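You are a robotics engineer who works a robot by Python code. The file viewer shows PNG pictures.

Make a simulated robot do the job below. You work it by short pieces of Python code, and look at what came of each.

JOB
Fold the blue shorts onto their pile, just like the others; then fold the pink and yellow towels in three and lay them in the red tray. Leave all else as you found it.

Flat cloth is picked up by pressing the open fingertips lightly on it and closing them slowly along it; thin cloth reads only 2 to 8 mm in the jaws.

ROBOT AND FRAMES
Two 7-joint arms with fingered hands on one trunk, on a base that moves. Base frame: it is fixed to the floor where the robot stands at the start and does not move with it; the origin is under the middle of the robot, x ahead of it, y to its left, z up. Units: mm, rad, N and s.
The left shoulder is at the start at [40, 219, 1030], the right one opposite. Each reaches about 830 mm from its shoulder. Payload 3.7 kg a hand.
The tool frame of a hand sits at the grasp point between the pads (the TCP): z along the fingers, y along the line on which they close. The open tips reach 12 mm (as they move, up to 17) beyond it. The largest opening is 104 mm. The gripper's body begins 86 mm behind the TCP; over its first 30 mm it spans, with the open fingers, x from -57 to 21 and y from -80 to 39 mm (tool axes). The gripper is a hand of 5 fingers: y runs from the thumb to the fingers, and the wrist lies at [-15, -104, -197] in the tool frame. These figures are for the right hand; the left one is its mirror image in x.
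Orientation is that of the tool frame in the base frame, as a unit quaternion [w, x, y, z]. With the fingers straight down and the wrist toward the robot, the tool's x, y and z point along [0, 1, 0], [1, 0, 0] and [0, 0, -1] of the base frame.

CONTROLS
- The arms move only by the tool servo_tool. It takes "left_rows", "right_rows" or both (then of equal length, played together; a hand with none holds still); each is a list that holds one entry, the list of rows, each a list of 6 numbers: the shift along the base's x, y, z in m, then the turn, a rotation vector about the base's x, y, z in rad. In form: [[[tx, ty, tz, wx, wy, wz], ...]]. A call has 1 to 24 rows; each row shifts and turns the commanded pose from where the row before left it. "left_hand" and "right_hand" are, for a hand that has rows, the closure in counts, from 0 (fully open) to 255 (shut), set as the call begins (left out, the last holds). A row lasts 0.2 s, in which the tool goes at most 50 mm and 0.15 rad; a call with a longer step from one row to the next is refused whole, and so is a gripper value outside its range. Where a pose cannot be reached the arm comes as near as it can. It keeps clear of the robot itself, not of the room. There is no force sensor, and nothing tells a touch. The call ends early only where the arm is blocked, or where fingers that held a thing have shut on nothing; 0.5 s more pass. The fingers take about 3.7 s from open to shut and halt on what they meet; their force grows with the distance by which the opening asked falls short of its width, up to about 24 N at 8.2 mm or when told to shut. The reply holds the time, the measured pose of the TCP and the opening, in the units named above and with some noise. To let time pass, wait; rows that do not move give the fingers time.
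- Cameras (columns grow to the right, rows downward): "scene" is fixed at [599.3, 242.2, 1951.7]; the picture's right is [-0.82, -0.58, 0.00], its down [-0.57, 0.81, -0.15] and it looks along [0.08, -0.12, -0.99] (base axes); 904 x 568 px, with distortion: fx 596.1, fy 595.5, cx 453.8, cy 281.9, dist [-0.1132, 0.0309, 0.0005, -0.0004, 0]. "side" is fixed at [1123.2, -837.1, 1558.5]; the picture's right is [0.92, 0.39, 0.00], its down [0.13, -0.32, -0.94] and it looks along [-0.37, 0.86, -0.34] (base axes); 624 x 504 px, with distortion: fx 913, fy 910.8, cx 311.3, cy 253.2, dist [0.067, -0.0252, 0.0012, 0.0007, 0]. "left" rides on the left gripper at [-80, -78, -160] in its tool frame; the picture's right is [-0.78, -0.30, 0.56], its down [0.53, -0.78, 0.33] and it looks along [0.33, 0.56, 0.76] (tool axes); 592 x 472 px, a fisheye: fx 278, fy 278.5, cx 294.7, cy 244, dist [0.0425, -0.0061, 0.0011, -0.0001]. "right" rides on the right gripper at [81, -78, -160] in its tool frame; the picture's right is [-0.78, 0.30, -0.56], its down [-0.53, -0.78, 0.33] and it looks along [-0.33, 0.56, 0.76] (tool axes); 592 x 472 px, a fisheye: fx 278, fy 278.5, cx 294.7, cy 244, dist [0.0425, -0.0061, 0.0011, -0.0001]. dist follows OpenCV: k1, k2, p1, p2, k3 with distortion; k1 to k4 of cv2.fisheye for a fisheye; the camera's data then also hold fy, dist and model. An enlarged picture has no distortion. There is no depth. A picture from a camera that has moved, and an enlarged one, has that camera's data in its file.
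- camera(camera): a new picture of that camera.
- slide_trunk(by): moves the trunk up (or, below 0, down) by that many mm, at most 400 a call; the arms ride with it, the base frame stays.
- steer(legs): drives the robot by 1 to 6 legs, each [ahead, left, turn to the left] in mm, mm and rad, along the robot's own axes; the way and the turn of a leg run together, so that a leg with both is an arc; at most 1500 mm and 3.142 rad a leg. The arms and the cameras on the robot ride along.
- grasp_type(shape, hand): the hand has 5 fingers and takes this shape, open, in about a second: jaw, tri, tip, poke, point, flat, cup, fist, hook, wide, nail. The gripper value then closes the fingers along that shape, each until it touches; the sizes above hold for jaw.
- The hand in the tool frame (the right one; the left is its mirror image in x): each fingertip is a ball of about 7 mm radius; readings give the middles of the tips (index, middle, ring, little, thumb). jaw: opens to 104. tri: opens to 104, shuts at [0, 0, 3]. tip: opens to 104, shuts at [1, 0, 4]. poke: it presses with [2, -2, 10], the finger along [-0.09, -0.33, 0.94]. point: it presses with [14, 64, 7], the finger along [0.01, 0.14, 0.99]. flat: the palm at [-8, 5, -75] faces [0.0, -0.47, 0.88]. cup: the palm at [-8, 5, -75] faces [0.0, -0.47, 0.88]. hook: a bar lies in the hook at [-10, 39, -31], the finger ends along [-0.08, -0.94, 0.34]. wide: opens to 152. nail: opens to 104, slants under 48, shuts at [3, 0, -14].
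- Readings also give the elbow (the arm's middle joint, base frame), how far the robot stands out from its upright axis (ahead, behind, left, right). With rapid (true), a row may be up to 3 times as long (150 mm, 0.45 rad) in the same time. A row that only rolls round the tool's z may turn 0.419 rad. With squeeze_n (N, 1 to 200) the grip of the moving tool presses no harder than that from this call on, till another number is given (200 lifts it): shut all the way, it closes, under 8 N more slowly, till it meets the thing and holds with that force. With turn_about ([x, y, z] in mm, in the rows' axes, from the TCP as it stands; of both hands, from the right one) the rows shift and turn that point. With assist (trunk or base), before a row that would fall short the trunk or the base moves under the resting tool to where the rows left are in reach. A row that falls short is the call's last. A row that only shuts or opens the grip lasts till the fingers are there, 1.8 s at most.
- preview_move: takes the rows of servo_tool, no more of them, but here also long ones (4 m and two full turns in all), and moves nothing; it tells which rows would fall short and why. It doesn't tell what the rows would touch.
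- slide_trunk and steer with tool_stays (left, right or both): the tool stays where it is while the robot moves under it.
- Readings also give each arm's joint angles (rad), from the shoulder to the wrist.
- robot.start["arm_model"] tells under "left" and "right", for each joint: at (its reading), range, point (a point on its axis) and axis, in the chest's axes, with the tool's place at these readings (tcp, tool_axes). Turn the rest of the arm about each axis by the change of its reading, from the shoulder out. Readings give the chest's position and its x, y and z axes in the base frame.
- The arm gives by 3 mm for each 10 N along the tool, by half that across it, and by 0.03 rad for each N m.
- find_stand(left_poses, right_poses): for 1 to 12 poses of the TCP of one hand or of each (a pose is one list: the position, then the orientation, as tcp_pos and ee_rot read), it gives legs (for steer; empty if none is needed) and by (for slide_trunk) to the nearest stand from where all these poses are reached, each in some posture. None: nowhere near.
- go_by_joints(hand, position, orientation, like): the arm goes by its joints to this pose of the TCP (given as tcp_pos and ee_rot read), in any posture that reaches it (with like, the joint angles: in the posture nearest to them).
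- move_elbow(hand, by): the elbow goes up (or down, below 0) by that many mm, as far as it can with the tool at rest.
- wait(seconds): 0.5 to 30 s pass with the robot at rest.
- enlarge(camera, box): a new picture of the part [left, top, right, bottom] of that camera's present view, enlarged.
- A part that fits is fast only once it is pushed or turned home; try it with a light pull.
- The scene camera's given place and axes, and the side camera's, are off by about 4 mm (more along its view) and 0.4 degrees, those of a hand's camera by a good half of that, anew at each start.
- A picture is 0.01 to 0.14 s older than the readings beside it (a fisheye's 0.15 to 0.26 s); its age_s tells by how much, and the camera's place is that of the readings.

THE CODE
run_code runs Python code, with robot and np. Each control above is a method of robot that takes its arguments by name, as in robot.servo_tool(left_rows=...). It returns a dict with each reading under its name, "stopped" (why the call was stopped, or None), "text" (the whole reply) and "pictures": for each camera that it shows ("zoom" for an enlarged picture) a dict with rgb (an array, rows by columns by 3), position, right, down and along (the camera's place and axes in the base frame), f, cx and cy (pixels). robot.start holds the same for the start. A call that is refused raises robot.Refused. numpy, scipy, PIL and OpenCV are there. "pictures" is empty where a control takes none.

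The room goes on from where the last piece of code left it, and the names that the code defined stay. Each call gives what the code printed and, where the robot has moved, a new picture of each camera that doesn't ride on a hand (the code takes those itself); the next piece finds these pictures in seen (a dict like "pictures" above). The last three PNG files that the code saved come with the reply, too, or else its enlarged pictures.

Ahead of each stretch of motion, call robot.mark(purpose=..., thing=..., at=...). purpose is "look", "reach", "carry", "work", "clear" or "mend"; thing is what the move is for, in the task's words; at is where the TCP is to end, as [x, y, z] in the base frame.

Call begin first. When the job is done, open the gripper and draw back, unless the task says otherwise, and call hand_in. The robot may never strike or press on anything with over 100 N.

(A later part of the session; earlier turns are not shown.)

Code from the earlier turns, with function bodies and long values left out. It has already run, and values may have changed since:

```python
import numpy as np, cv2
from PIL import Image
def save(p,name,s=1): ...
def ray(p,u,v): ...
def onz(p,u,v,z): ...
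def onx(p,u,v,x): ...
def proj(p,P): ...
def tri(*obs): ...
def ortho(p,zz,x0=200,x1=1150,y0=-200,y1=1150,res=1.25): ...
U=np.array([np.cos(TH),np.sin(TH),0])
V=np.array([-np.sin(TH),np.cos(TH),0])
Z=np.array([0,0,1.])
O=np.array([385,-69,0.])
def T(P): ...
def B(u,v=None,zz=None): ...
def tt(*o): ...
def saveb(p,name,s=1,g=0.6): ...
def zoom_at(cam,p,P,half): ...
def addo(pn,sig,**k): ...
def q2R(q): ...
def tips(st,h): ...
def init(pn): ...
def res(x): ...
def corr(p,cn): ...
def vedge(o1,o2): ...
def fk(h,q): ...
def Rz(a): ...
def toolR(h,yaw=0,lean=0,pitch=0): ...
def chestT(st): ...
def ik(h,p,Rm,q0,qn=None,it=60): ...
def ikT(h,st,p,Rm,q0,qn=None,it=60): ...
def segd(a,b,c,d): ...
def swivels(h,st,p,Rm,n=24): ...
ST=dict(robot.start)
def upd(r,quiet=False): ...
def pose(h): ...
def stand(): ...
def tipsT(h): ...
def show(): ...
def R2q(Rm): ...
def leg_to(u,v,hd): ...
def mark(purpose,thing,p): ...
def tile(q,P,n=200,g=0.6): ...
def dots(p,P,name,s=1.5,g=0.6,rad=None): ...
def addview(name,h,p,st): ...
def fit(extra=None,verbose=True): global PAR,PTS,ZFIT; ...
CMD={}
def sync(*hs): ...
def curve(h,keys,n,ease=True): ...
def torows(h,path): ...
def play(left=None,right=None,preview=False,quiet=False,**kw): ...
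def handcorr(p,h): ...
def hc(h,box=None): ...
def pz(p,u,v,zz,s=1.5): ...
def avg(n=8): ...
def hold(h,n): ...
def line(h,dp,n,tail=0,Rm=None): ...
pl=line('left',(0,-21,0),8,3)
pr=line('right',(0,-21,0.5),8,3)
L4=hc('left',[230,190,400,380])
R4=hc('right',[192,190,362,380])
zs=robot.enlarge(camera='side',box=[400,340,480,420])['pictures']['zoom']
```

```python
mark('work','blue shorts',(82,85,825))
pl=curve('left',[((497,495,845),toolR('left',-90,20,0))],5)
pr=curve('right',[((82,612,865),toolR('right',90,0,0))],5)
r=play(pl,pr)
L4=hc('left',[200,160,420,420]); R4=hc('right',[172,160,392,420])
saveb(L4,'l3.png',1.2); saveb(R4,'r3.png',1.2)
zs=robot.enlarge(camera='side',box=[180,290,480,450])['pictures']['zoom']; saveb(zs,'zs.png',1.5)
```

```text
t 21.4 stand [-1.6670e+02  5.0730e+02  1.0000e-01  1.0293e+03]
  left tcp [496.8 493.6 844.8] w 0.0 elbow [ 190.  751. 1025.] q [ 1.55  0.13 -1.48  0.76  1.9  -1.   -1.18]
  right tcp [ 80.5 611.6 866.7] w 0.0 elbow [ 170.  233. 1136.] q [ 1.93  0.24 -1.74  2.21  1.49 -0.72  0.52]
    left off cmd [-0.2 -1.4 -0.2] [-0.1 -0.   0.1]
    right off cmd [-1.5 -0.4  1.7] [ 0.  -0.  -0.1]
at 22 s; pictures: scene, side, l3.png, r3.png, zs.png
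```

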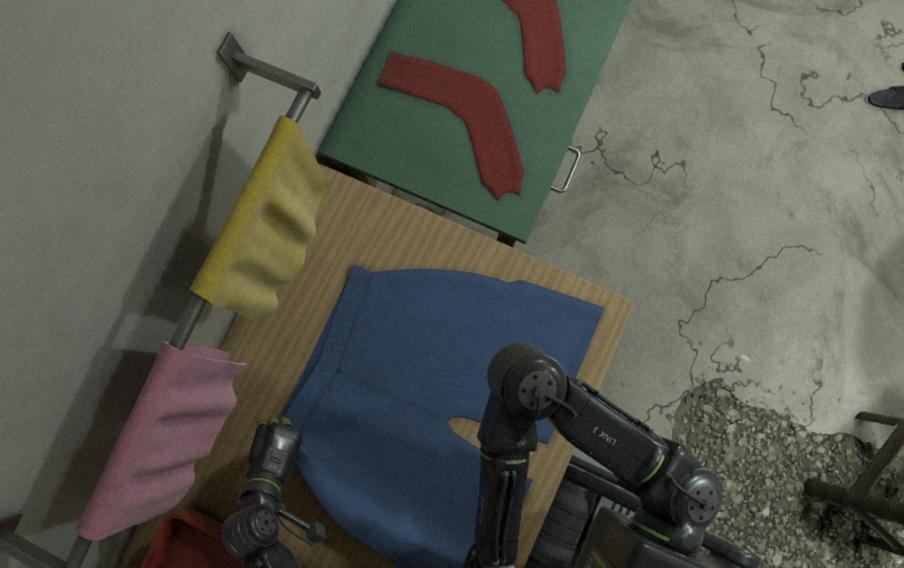

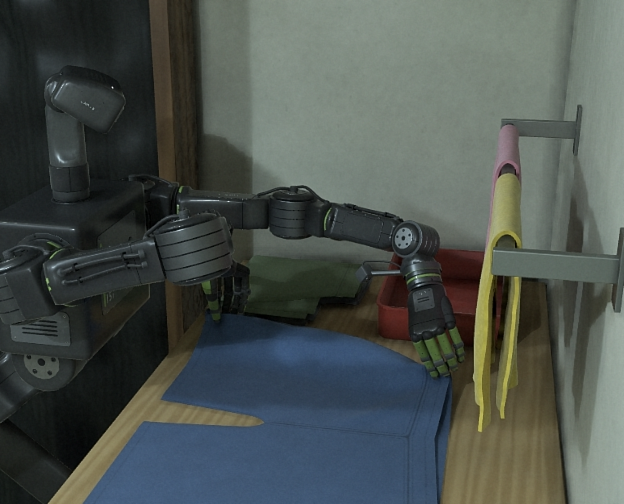

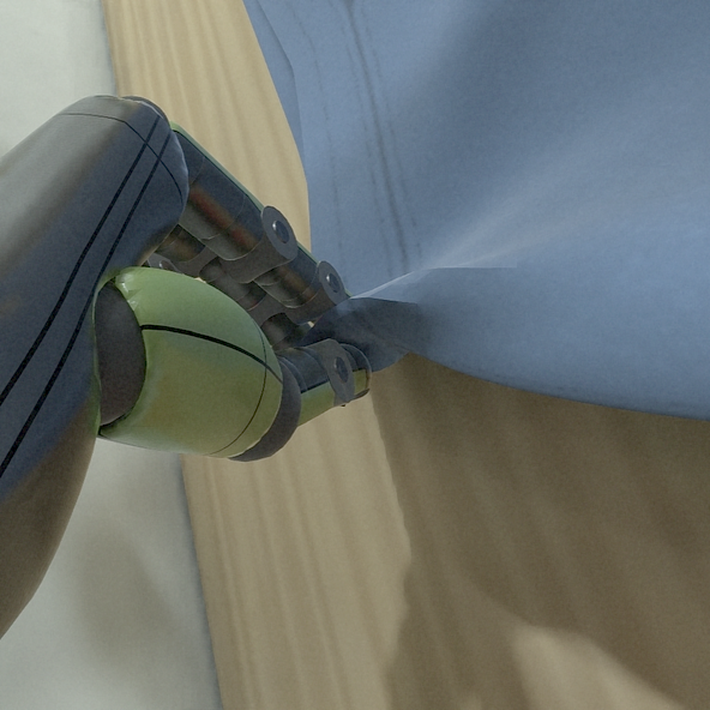

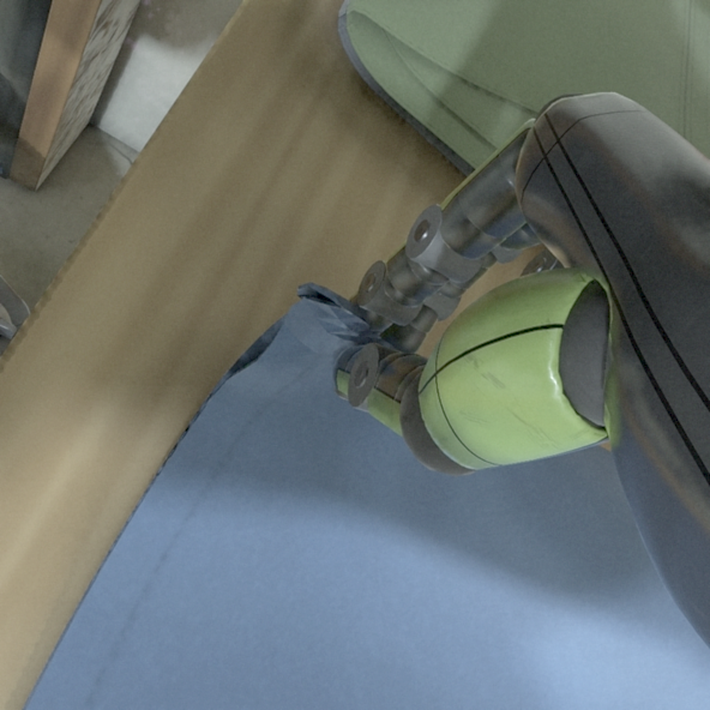

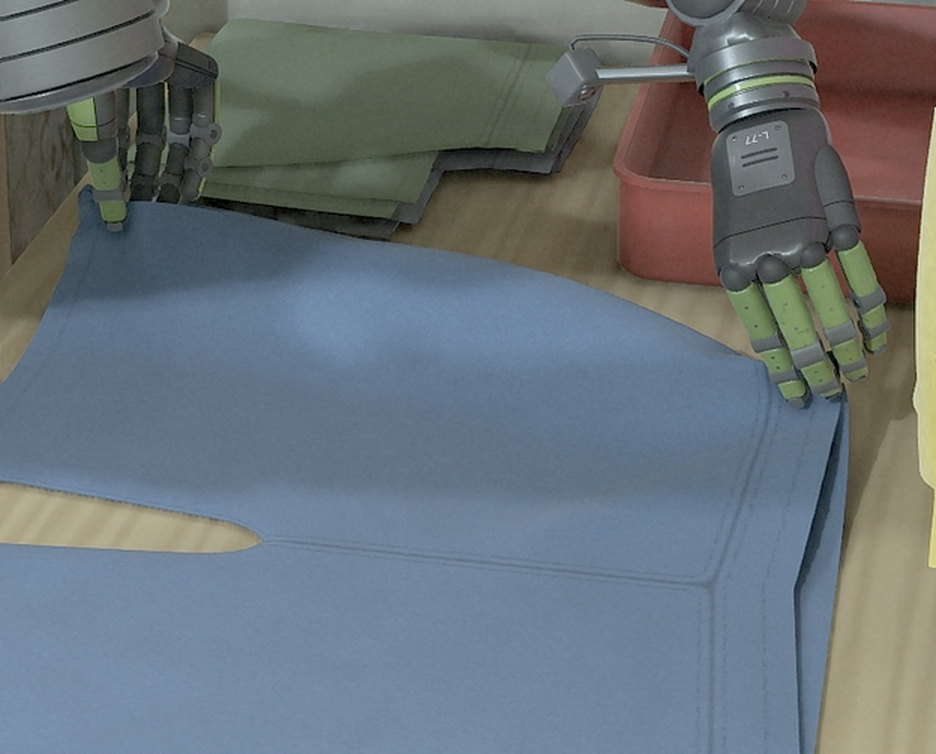

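```python
pl=curve('left',[((497,478,877),None),((497,450,903),toolR('left',-90,20,-5))],10)
pr=curve('right',[((83,565,945),None),((85,482,1008),toolR('right',90,0,12))],10)
r=play(pl,pr,preview=True)
if 'every row' in r['text']:
    r=play(pl,pr)
    L4=hc('left'); R4=hc('right'); saveb(L4,'l3.png',1.3); saveb(R4,'r3.png',1.3)
```

```text
every row is in reach
left fingertips at the last pose, as now bent (base frame): [[784.0, 463.0, 896.0], [801.0, 466.0, 902.0], [813.0, 471.0, 911.0], [823.0, 469.0, 928.0], [787.0, 478.0, 900.0]]
right fingertips at the last pose, as now bent (base frame): [[369.0, 422.0, 1006.0], [383.0, 427.0, 1006.0], [403.0, 425.0, 1009.0], [416.0, 427.0, 1022.0], [377.0, 410.0, 1004.0]]
t 24.7 stand [-1.6670e+02  5.0730e+02  1.0000e-01  1.0295e+03]
  left tcp [497.8 448.7 903.2] w 0.0 elbow [ 185.  674. 1065.] q [ 1.68 -0.11 -1.47  0.45  1.87 -1.15 -1.19]
  right tcp [  83.7  481.2 1009.2] w 0.0 elbow [  74.   54. 1114.] q [ 1.96  0.89 -1.33  2.35  2.15 -0.91 -0.03]
    left off cmd [ 0.8 -1.3  0.2] [ 0.2 -0.2  0. ]
    right off cmd [-1.3 -0.8  1.2] [ 0.1  0.1 -0. ]
at 25 s; pictures: scene, side, l3.png, r3.png
```

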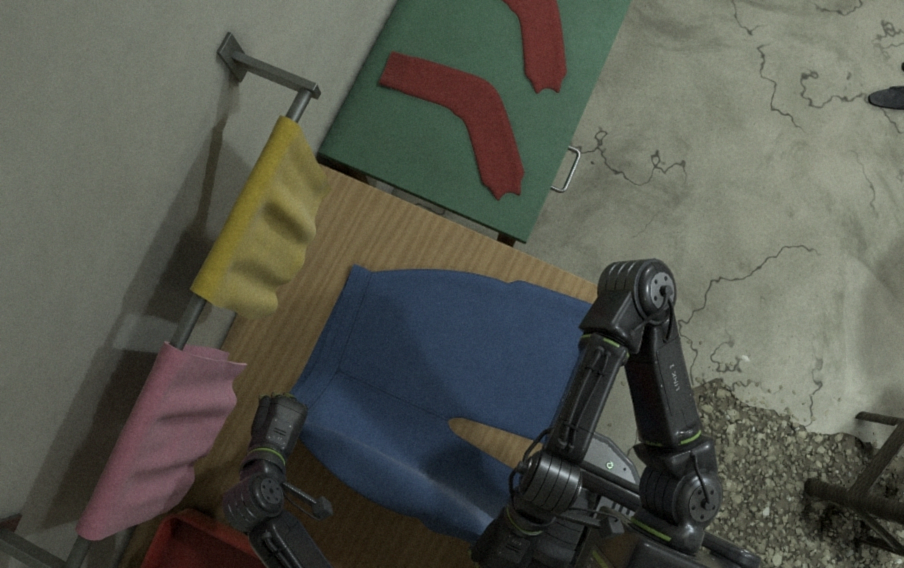

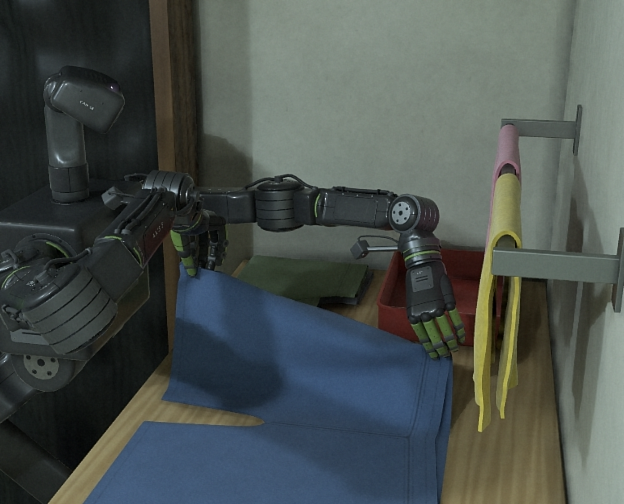

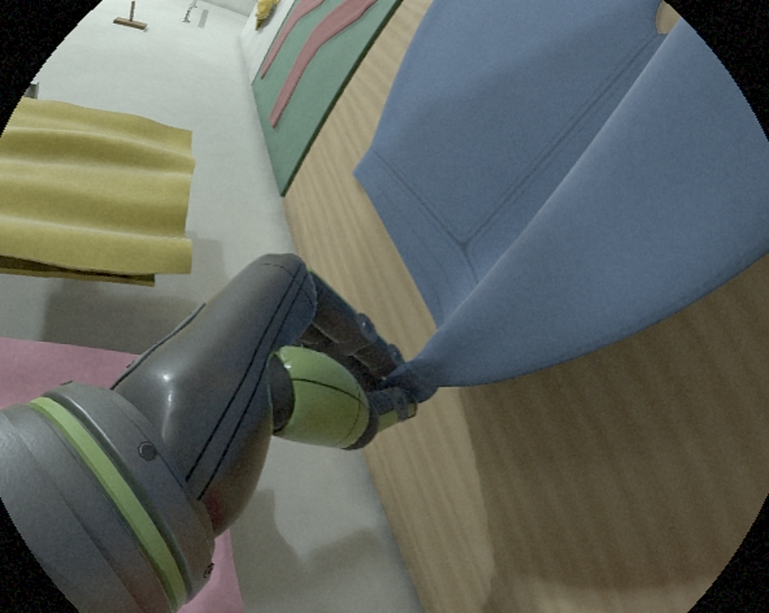

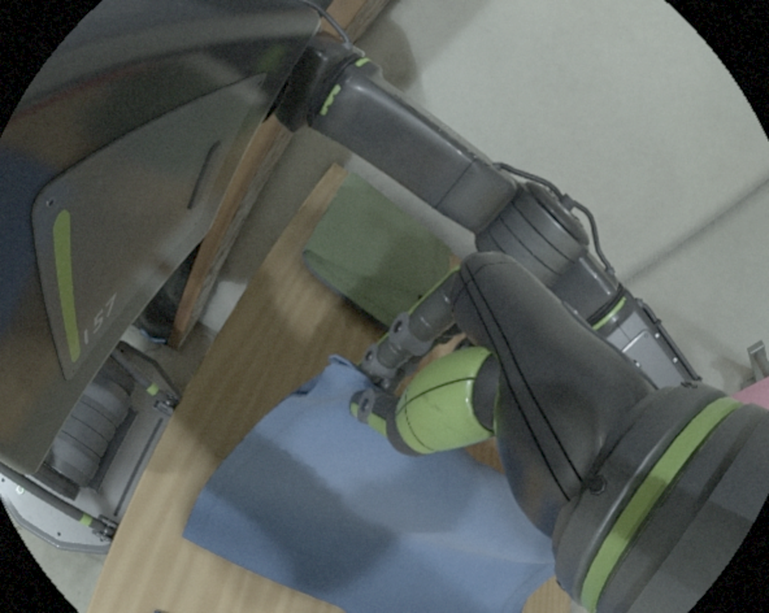

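```python
r=upd(robot.steer(legs=[leg_to(-166,337,0)]))
SCa=robot.camera(camera='scene')['pictures']['scene']; SDa=robot.camera(camera='side')['pictures']['side']
L4=hc('left'); saveb(L4,'l3.png',1.3)
```

```text
t 27.0 stand [-1.6640e+02  3.3320e+02  1.0000e-01  1.0293e+03]
  left tcp [498.3 273.6 902.9] w 0.0 elbow [ 186.  501. 1065.] q [ 1.68 -0.11 -1.47  0.45  1.87 -1.15 -1.19]
  right tcp [  84.7  306.9 1009.3] w 0.0 elbow [  74. -119. 1114.] q [ 1.95  0.9  -1.33  2.35  2.15 -0.91 -0.03]
at 28 s; pictures: scene, side, l3.png
```

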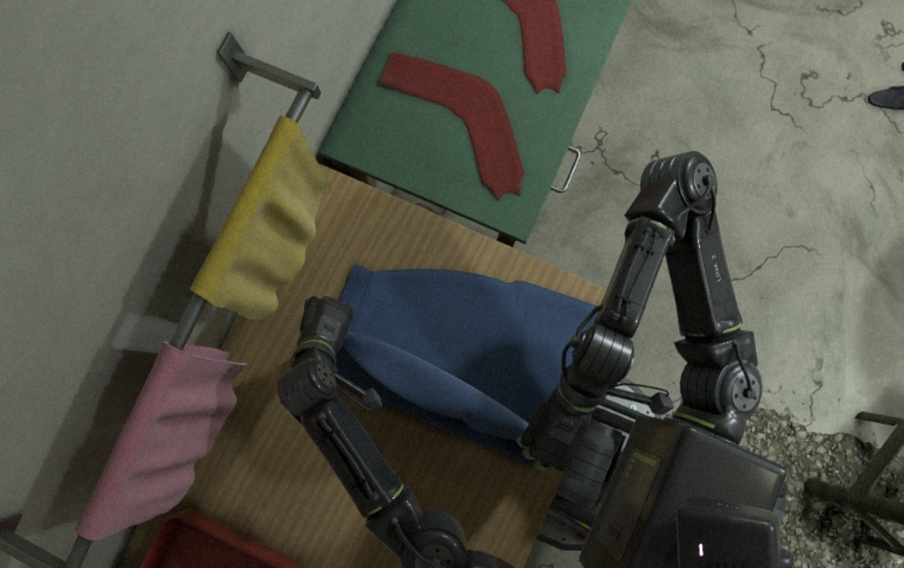

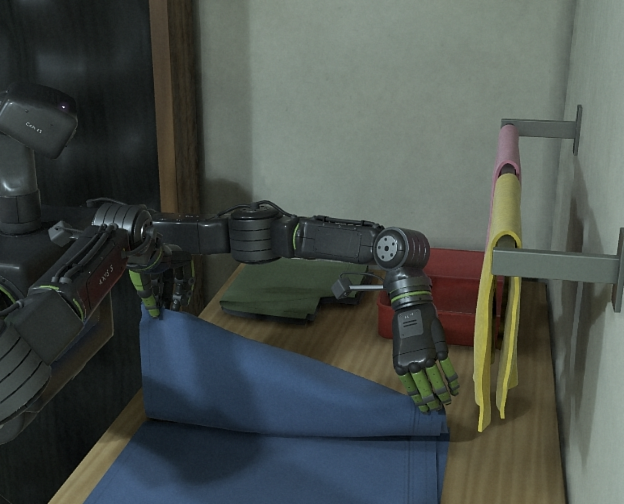

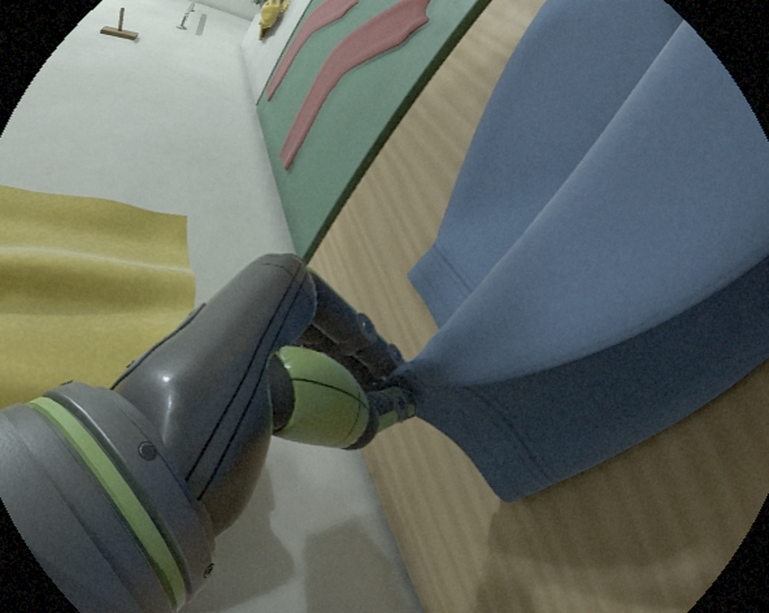

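```python
r=upd(robot.steer(legs=[leg_to(-162,308,-10)],tool_stays='left'))
sync()
pl=curve('left',[((497,238,880),None),((497,212,835),toolR('left',-90,20,-25))],12)
pr=curve('right',[((83,160,950),toolR('right',88,0,22)),((82,100,850),toolR('right',90,0,35))],12)
r=play(pl,pr,preview=True)
L4=hc('left'); saveb(L4,'l3.png',1.3)
```

```text
t 30.5 stand [-158.1  307.5   -9.7 1029. ]
  left tcp [497.7 274.8 903.1] w 0.0 elbow [ 230.  560. 1064.] q [ 1.68  0.37 -1.52  1.01  1.79 -1.09 -0.92]
  right tcp [  81.   240.1 1009.1] w 0.0 elbow [  -5. -179. 1114.] q [ 1.95  0.9  -1.33  2.35  2.15 -0.91 -0.03]
every row is in reach
left fingertips at the last pose, as now bent (base frame): [[829.0, 232.0, 827.0], [846.0, 233.0, 833.0], [858.0, 235.0, 843.0], [869.0, 227.0, 858.0], [832.0, 245.0, 836.0]]
right fingertips at the last pose, as now bent (base frame): [[439.0, 48.0, 848.0], [453.0, 53.0, 849.0], [474.0, 49.0, 850.0], [488.0, 47.0, 861.0], [447.0, 37.0, 841.0]]
at 31 s; pictures: scene, side, l3.png
```

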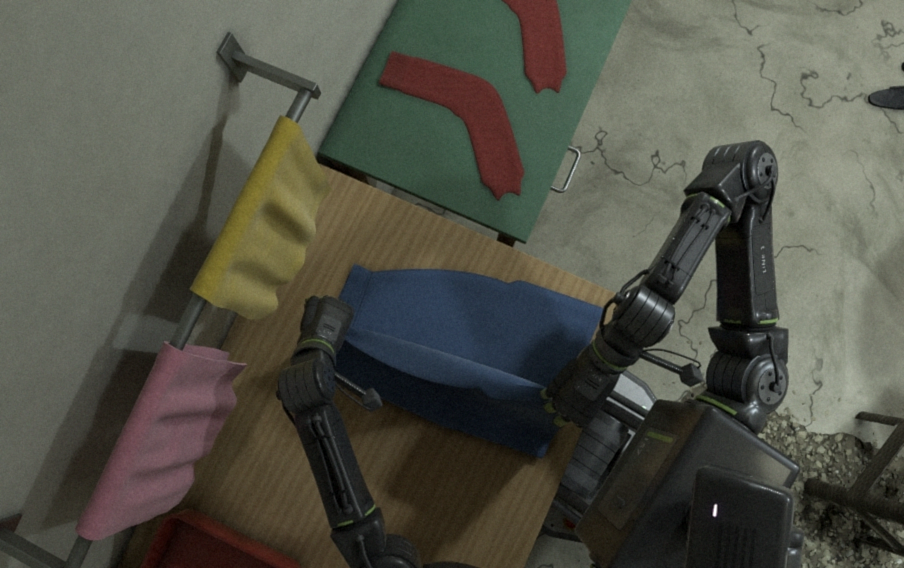

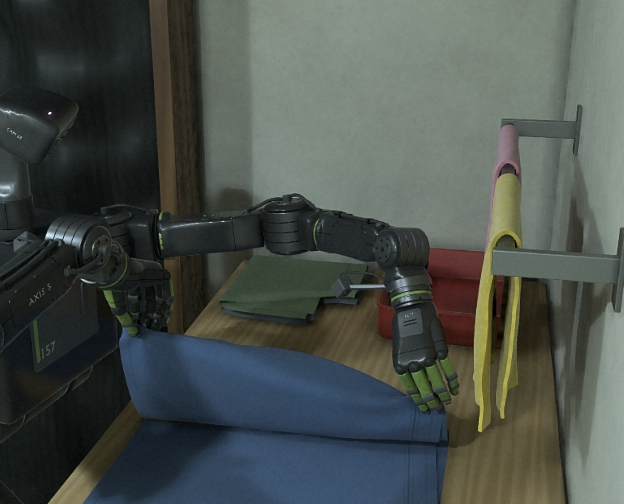

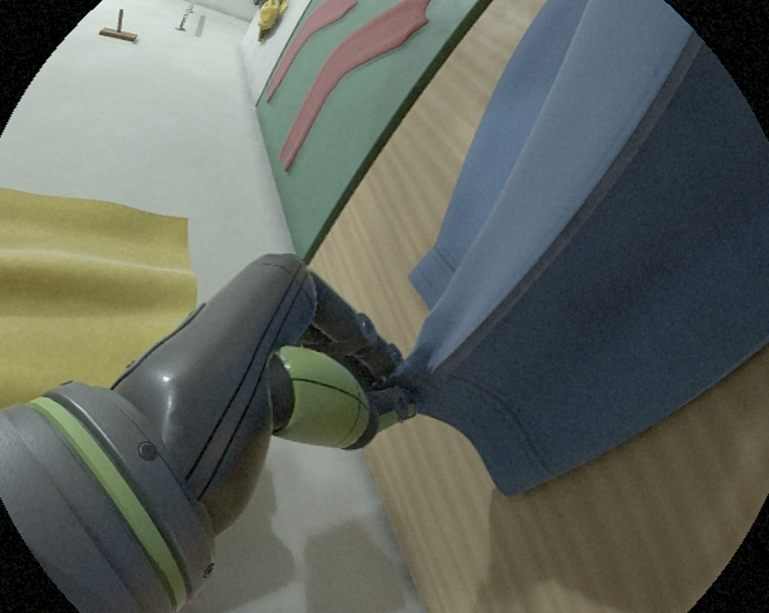

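```python
r=play(pl,pr)
L4=hc('left'); R4=hc('right'); saveb(L4,'l3.png',1.5); saveb(R4,'r3.png',1.5)
def orthoT(p,zz,u0=-20,u1=700,v0=-50,v1=750,res=0.8,g=0.6,step=50):
    us=np.arange(u1,u0,-res); vs=np.arange(v1,v0,-res)
    X,Y=np.meshgrid(us,vs,indexing='ij')
    P=O+X.ravel()[:,None]*U+Y.ravel()[:,None]*V+zz*Z
    uv=proj(p,P).astype(np.float32).reshape(X.shape+(2,))
    im=cv2.remap((255*(p['rgb']/255.)**g).astype(np.uint8),uv[...,0],uv[...,1],cv2.INTER_CUBIC)
    ov=im.copy()
    for x in range(int(np.ceil(u0/step)*step),u1,step):
        r_=int(round((u1-x)/res)); cv2.line(ov,(0,r_),(im.shape[1],r_),(255,255,255),1); cv2.putText(im,str(x),(2,r_-2),0,0.45,(255,0,0),1)
    for y in range(int(np.ceil(v0/step)*step),v1,step):
        c_=int(round((v1-y)/res)); cv2.line(ov,(c_,0),(c_,im.shape[0]),(255,255,255),1); cv2.putText(im,str(y),(c_+2,12),0,0.45,(255,0,0),1)
    return cv2.addWeighted(im,0.7,ov,0.3,0)
def top(name='top.png',zz=803,box=None,**k):
    p=robot.camera(camera='scene')['pictures']['scene'] if box is None else robot.enlarge(camera='scene',box=box)['pictures']['zoom']
    p=corr(p,'scene'); Image.fromarray(orthoT(p,zz,**k)).save(name); return p
_=top(u0=-20,u1=620,v0=-50,v1=500,res=0.7,box=[230,200,680,520])
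```

```text
t 34.0 stand [-158.1  307.6   -9.7 1029. ]
  left tcp [496.8 211.  835.7] w 0.0 elbow [ 218.  416. 1048.] q [ 1.63 -0.09 -1.65  0.51  1.64 -1.22 -0.98]
  right tcp [ 81.7  99.1 849.8] w 0.0 elbow [-161. -231. 1009.] q [ 1.11  1.46 -1.36  2.17  2.69 -0.99 -1.58]
    left off cmd [-0.2 -1.   0.7] [ 0.2 -0.1  0. ]
    right off cmd [-0.3 -0.9 -0.2] [-0.1 -0.1 -0.3]
at 34 s; pictures: scene, side, l3.png, r3.png, top.png
```

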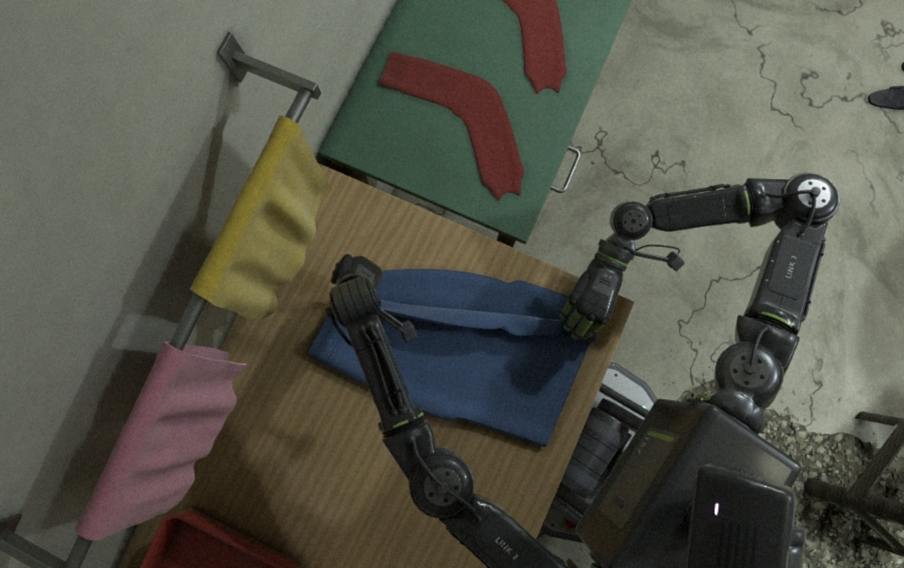

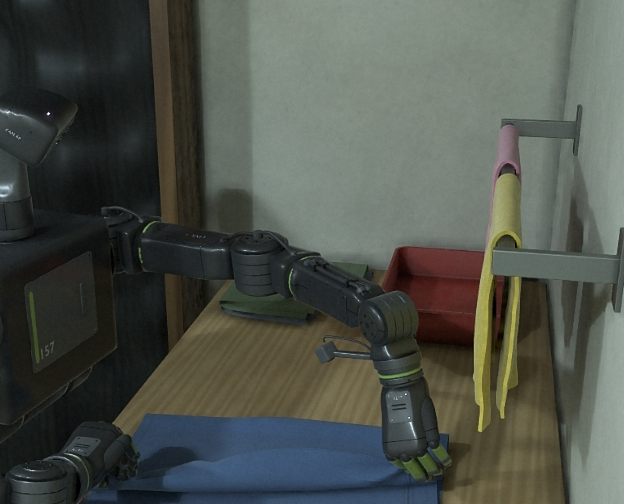

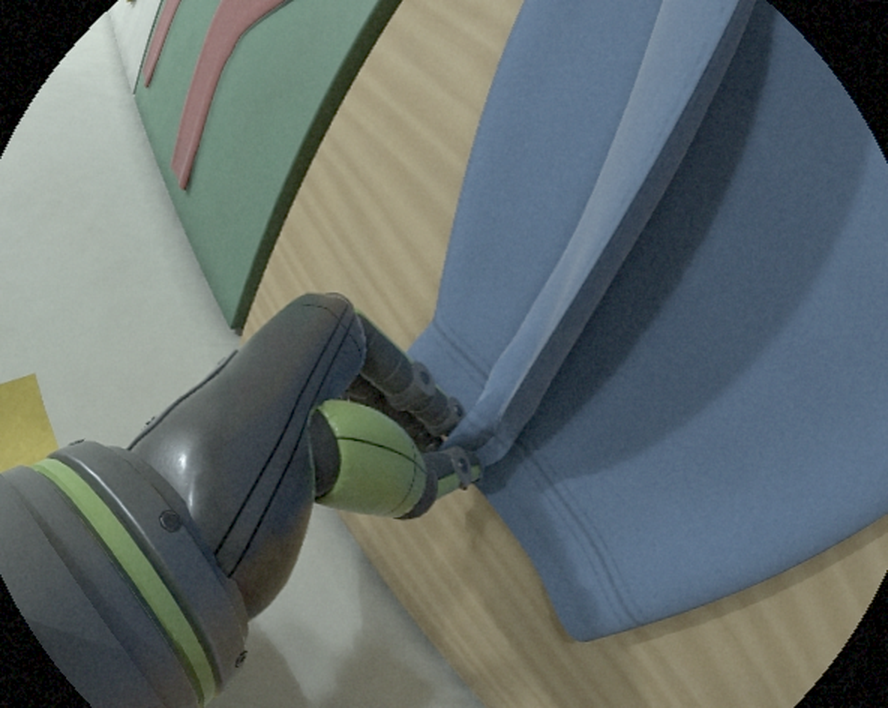

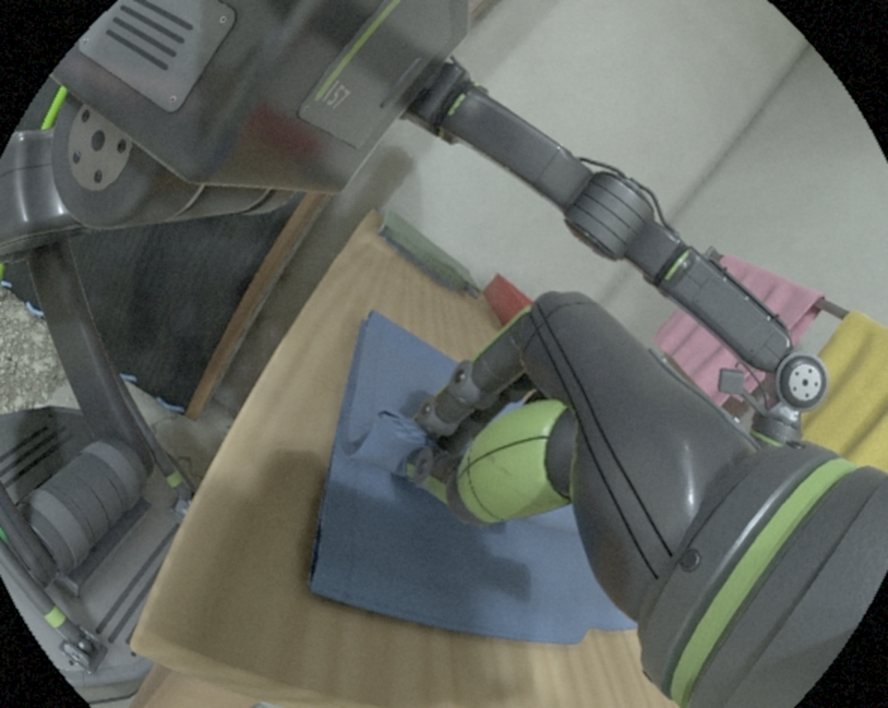

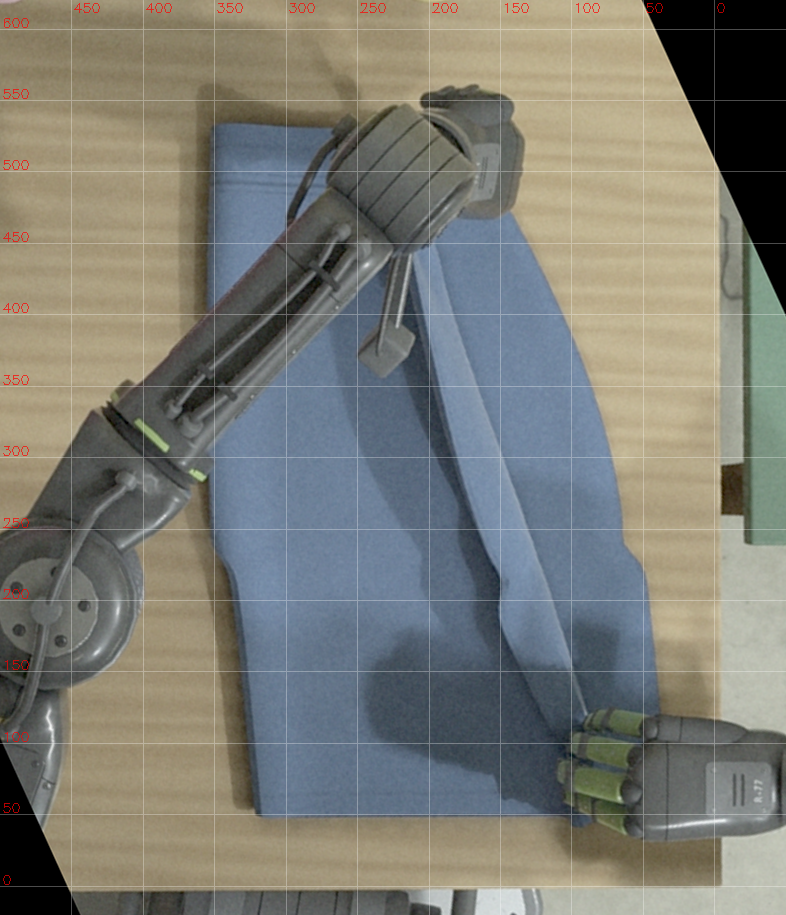

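```python
pl=curve('left',[((497,208,826),None)],4)
pr=curve('right',[((82,91,832),None)],4)
r=play(pl,pr)
pl=hold('left',2)+curve('left',[((497,196,829),toolR('left',-90,20,-20)),((497,160,836),toolR('left',-90,20,-5)),((490,135,870),toolR('left',-90,20,5))],12)
pr=hold('right',2)+curve('right',[((82,80,835),toolR('right',90,0,30)),((82,40,840),toolR('right',90,0,15)),((90,15,875),toolR('right',90,0,5))],12)
r=play(pl,pr,preview=True)
```

```text
t 35.3 stand [-158.1  307.6   -9.7 1029. ]
  left tcp [496.8 206.7 826.4] w 0.0 elbow [ 215.  410. 1042.] q [ 1.62 -0.11 -1.65  0.48  1.64 -1.21 -0.99]
  right tcp [ 81.5  90.6 831.8] w 0.0 elbow [-162. -230. 1006.] q [ 1.07  1.46 -1.38  2.13  2.7  -1.   -1.65]
    left off cmd [-0.2 -1.3  0.4] [ 0.1 -0.2  0.1]
    right off cmd [-0.5 -0.4 -0.2] [-0.1 -0.1 -0.3]
every row is in reach
left fingertips at the last pose, as now bent (base frame): [[838.0, 151.0, 864.0], [853.0, 157.0, 871.0], [866.0, 162.0, 878.0], [875.0, 163.0, 896.0], [840.0, 167.0, 865.0]]
right fingertips at the last pose, as now bent (base frame): [[463.0, -35.0, 870.0], [480.0, -30.0, 870.0], [498.0, -33.0, 875.0], [511.0, -29.0, 887.0], [472.0, -47.0, 871.0]]
at 35 s; pictures: scene, side
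```

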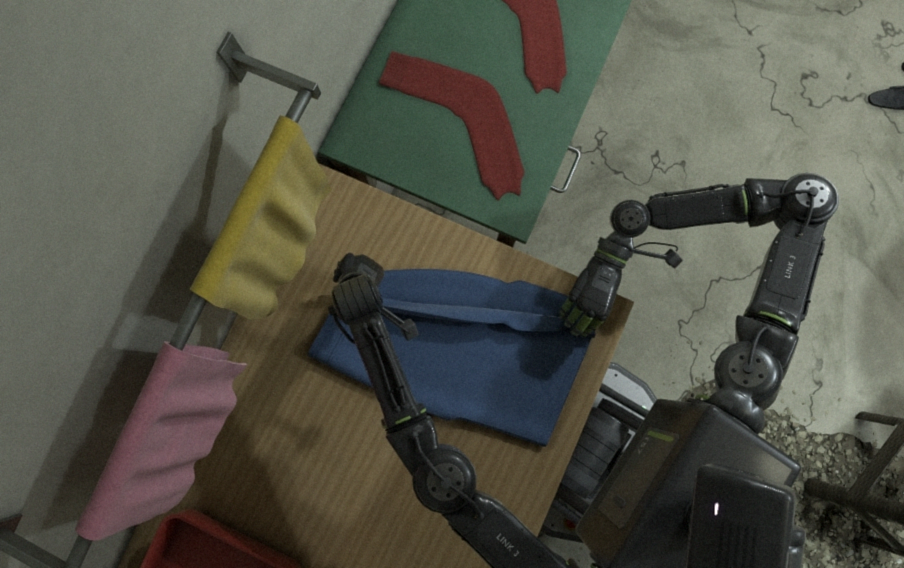

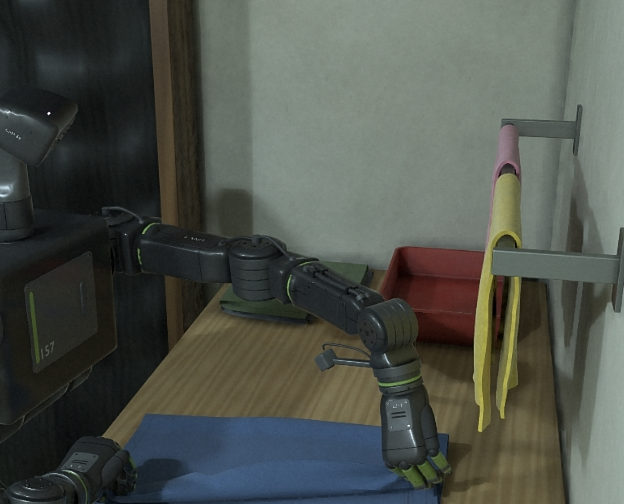

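```python
mark('clear','blue shorts',(90,15,875))
pl=hold('left',1)+pl; pr=hold('right',1)+pr
r=play(pl,pr,left_hand=165,right_hand=165)
L4=hc('left'); R4=hc('right'); saveb(L4,'l3.png',1.5); saveb(R4,'r3.png',1.5)
_=top(u0=-20,u1=620,v0=-50,v1=500,res=0.7,box=[230,200,680,520])
```

```text
t 39.6 stand [-158.1  307.6   -9.7 1029.2]
  left tcp [490.  133.8 870.2] w 37.6 elbow [ 230.  467. 1031.] q [ 1.57  0.07 -1.45  0.76  1.78 -0.89 -0.9 ]
  right tcp [ 89.5  14.2 874.9] w 36.2 elbow [-160. -231. 1026.] q [ 1.37  1.46 -1.23  2.15  2.27 -1.33 -1.09]
    left off cmd [ 0.  -1.2  0.2] [-0.2  0.1  0.2]
    right off cmd [-0.5 -0.8 -0.1] [ 0.1 -0.1 -0.1]
at 40 s; pictures: scene, side, l3.png, r3.png, top.png
```

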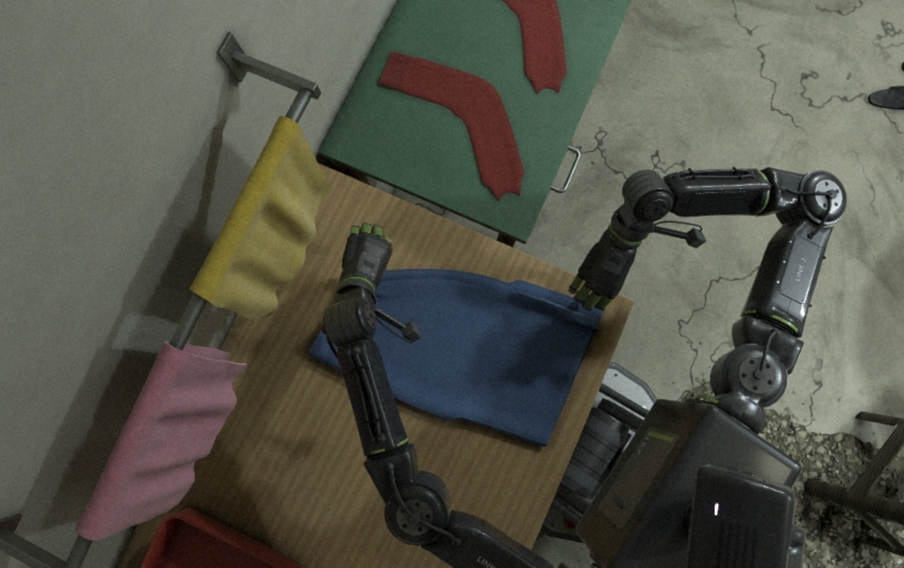

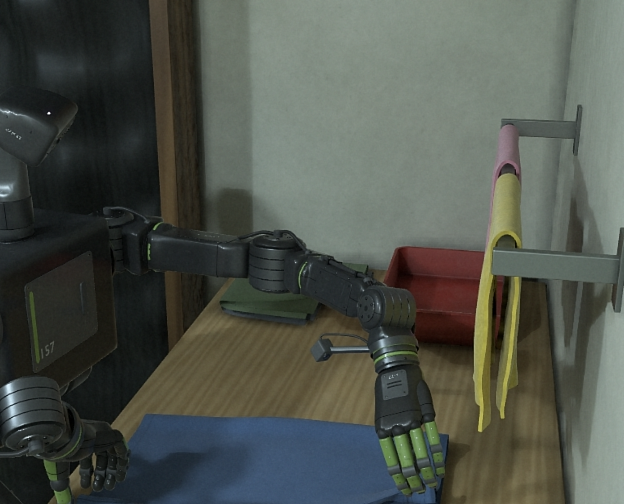

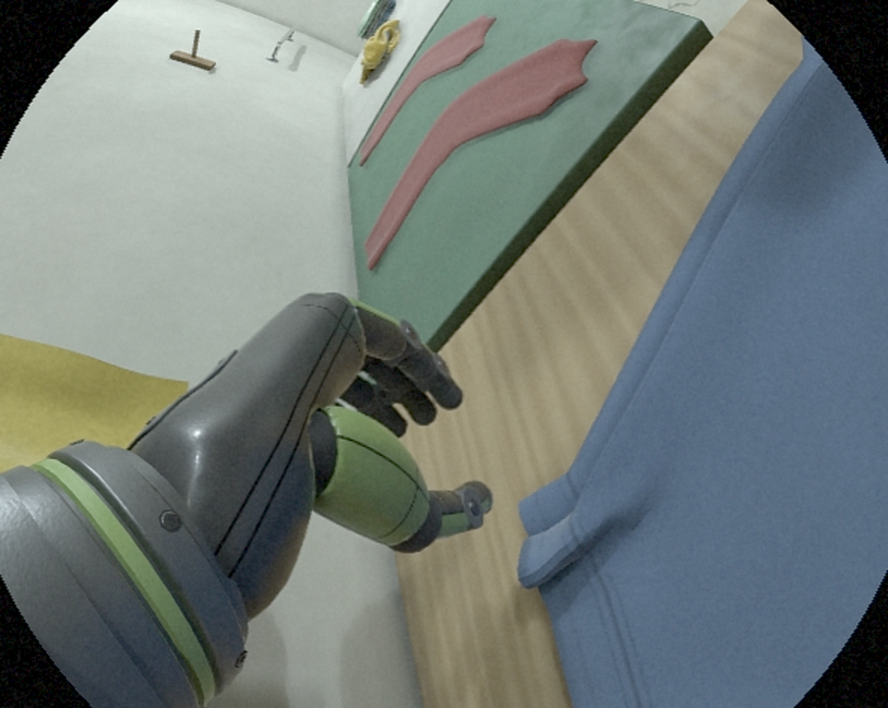

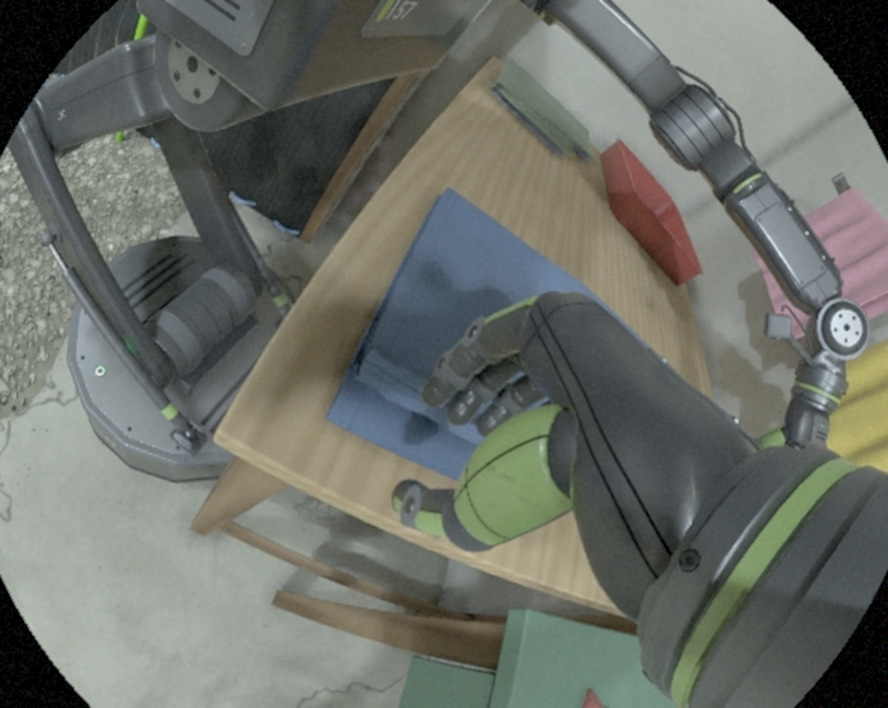

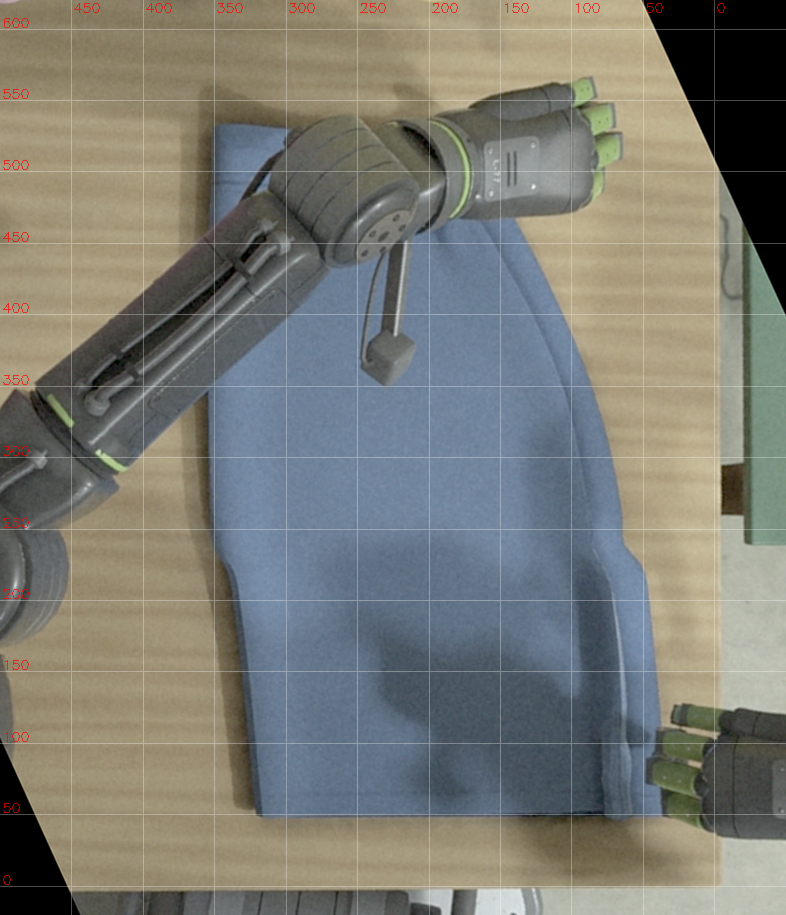

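```python
R5=hc('right',[200,200,330,330]); saveb(R5,'r3.png',1.5)
L5=hc('left',[320,280,450,410]); saveb(L5,'l3.png',1.5)
zs=robot.enlarge(camera='scene',box=[490,260,630,350])['pictures']['zoom']; saveb(zs,'zs.png',1.2)
```

```text
at 40 s; pictures: r3.png, l3.png, zs.png
```

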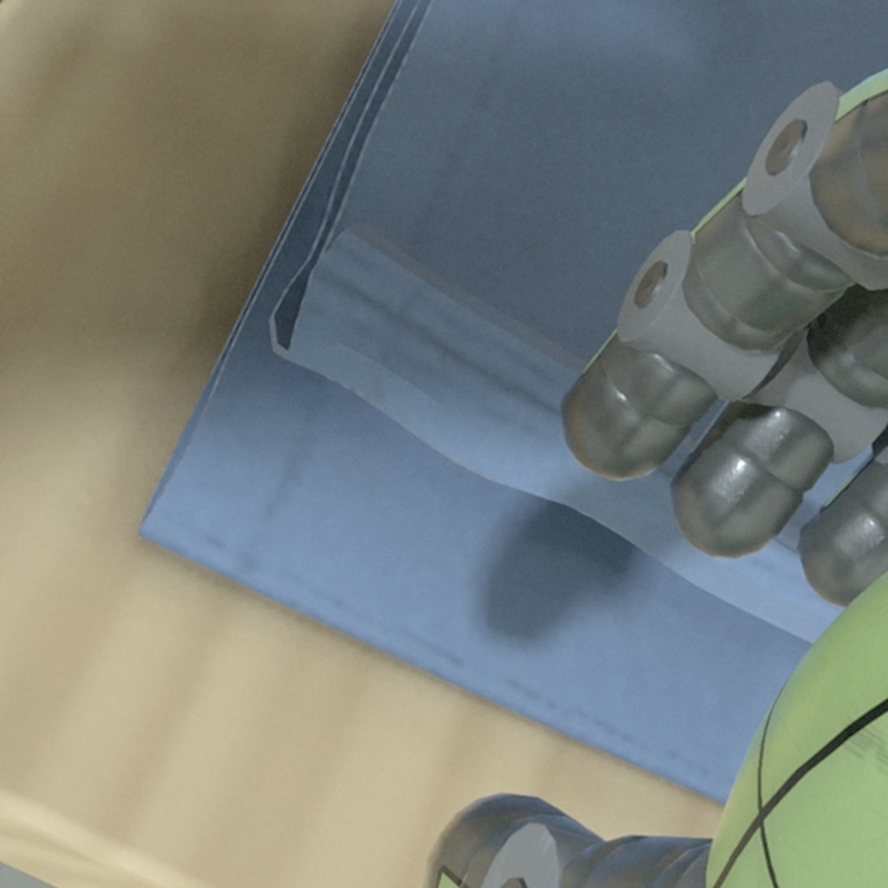

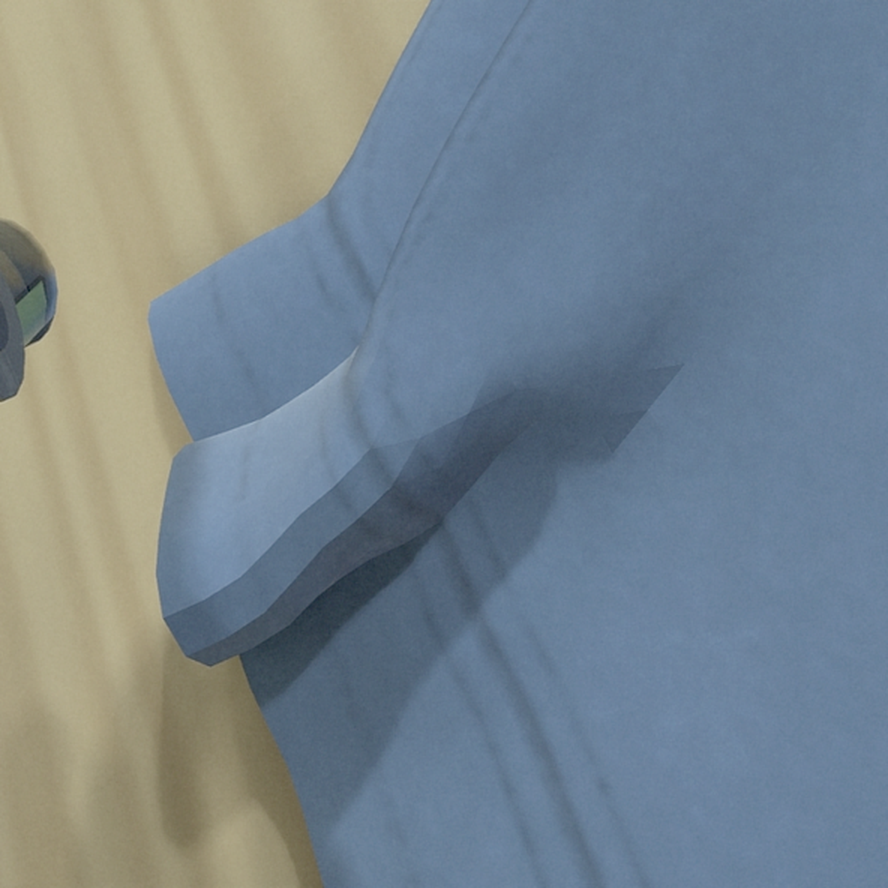

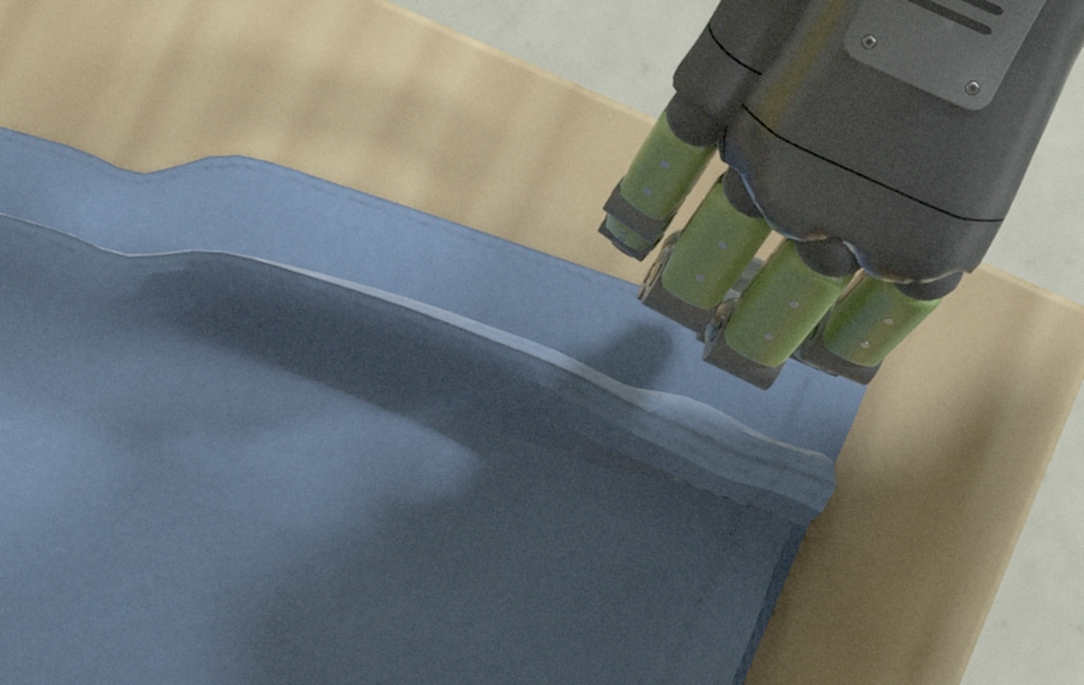

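```python
mark('work','blue shorts',(85,10,822))
pl=curve('left',[((495,215,868),toolR('left',-90,20,3)),((499,262,845),None),((500,262,820),None)],8)+[]
pr=curve('right',[((86,85,868),toolR('right',90,0,0)),((80,135,846),None),((80,135,821),None)],8)
c0=dict(CMD); CMD['left']=pl[-1]; CMD['right']=pr[-1]
pl+=curve('left',[((501,200,819),None),((501,150,819),None),((498,128,824),None),((490,120,860),None)],16,ease=False)
pr+=curve('right',[((80,80,820.5),None),((80,25,820),None),((80,0,824),None),((84,-8,860),None)],16,ease=False)
CMD.update(c0)
r=play(pl,pr,preview=True)
if 'every row' in r['text']:
    r=play(pl,pr)
    R5=hc('right',[180,160,380,360]); saveb(R5,'r3.png',1.3)
    L5=hc('left',[300,240,500,440]); saveb(L5,'l3.png',1.3)
    _=top(u0=-20,u1=620,v0=-50,v1=500,res=0.7,box=[230,200,680,520])
```

```text
every row is in reach
left fingertips at the last pose, as now bent (base frame): [[844.0, 116.0, 856.0], [860.0, 118.0, 862.0], [874.0, 122.0, 871.0], [884.0, 122.0, 889.0], [839.0, 168.0, 856.0]]
right fingertips at the last pose, as now bent (base frame): [[458.0, -37.0, 856.0], [475.0, -35.0, 856.0], [492.0, -31.0, 860.0], [505.0, -26.0, 872.0], [474.0, -87.0, 857.0]]
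t 44.8 stand [-158.1  307.6   -9.7 1030. ]
  left tcp [490.7 119.2 860.1] w 37.8 elbow [ 225.  440. 1032.] q [ 1.57 -0.02 -1.48  0.65  1.79 -0.9  -0.94]
  right tcp [ 84.1  -8.9 860.3] w 36.4 elbow [-168. -231. 1028.] q [ 1.37  1.49 -1.26  2.15  2.19 -1.37 -1.11]
    left off cmd [ 0.7 -0.8  0.1] [-0.  -0.2  0.1]
    right off cmd [ 0.1 -0.9  0.3] [-0.  -0.1  0. ]
at 45 s; pictures: scene, side, r3.png, l3.png, top.png
```

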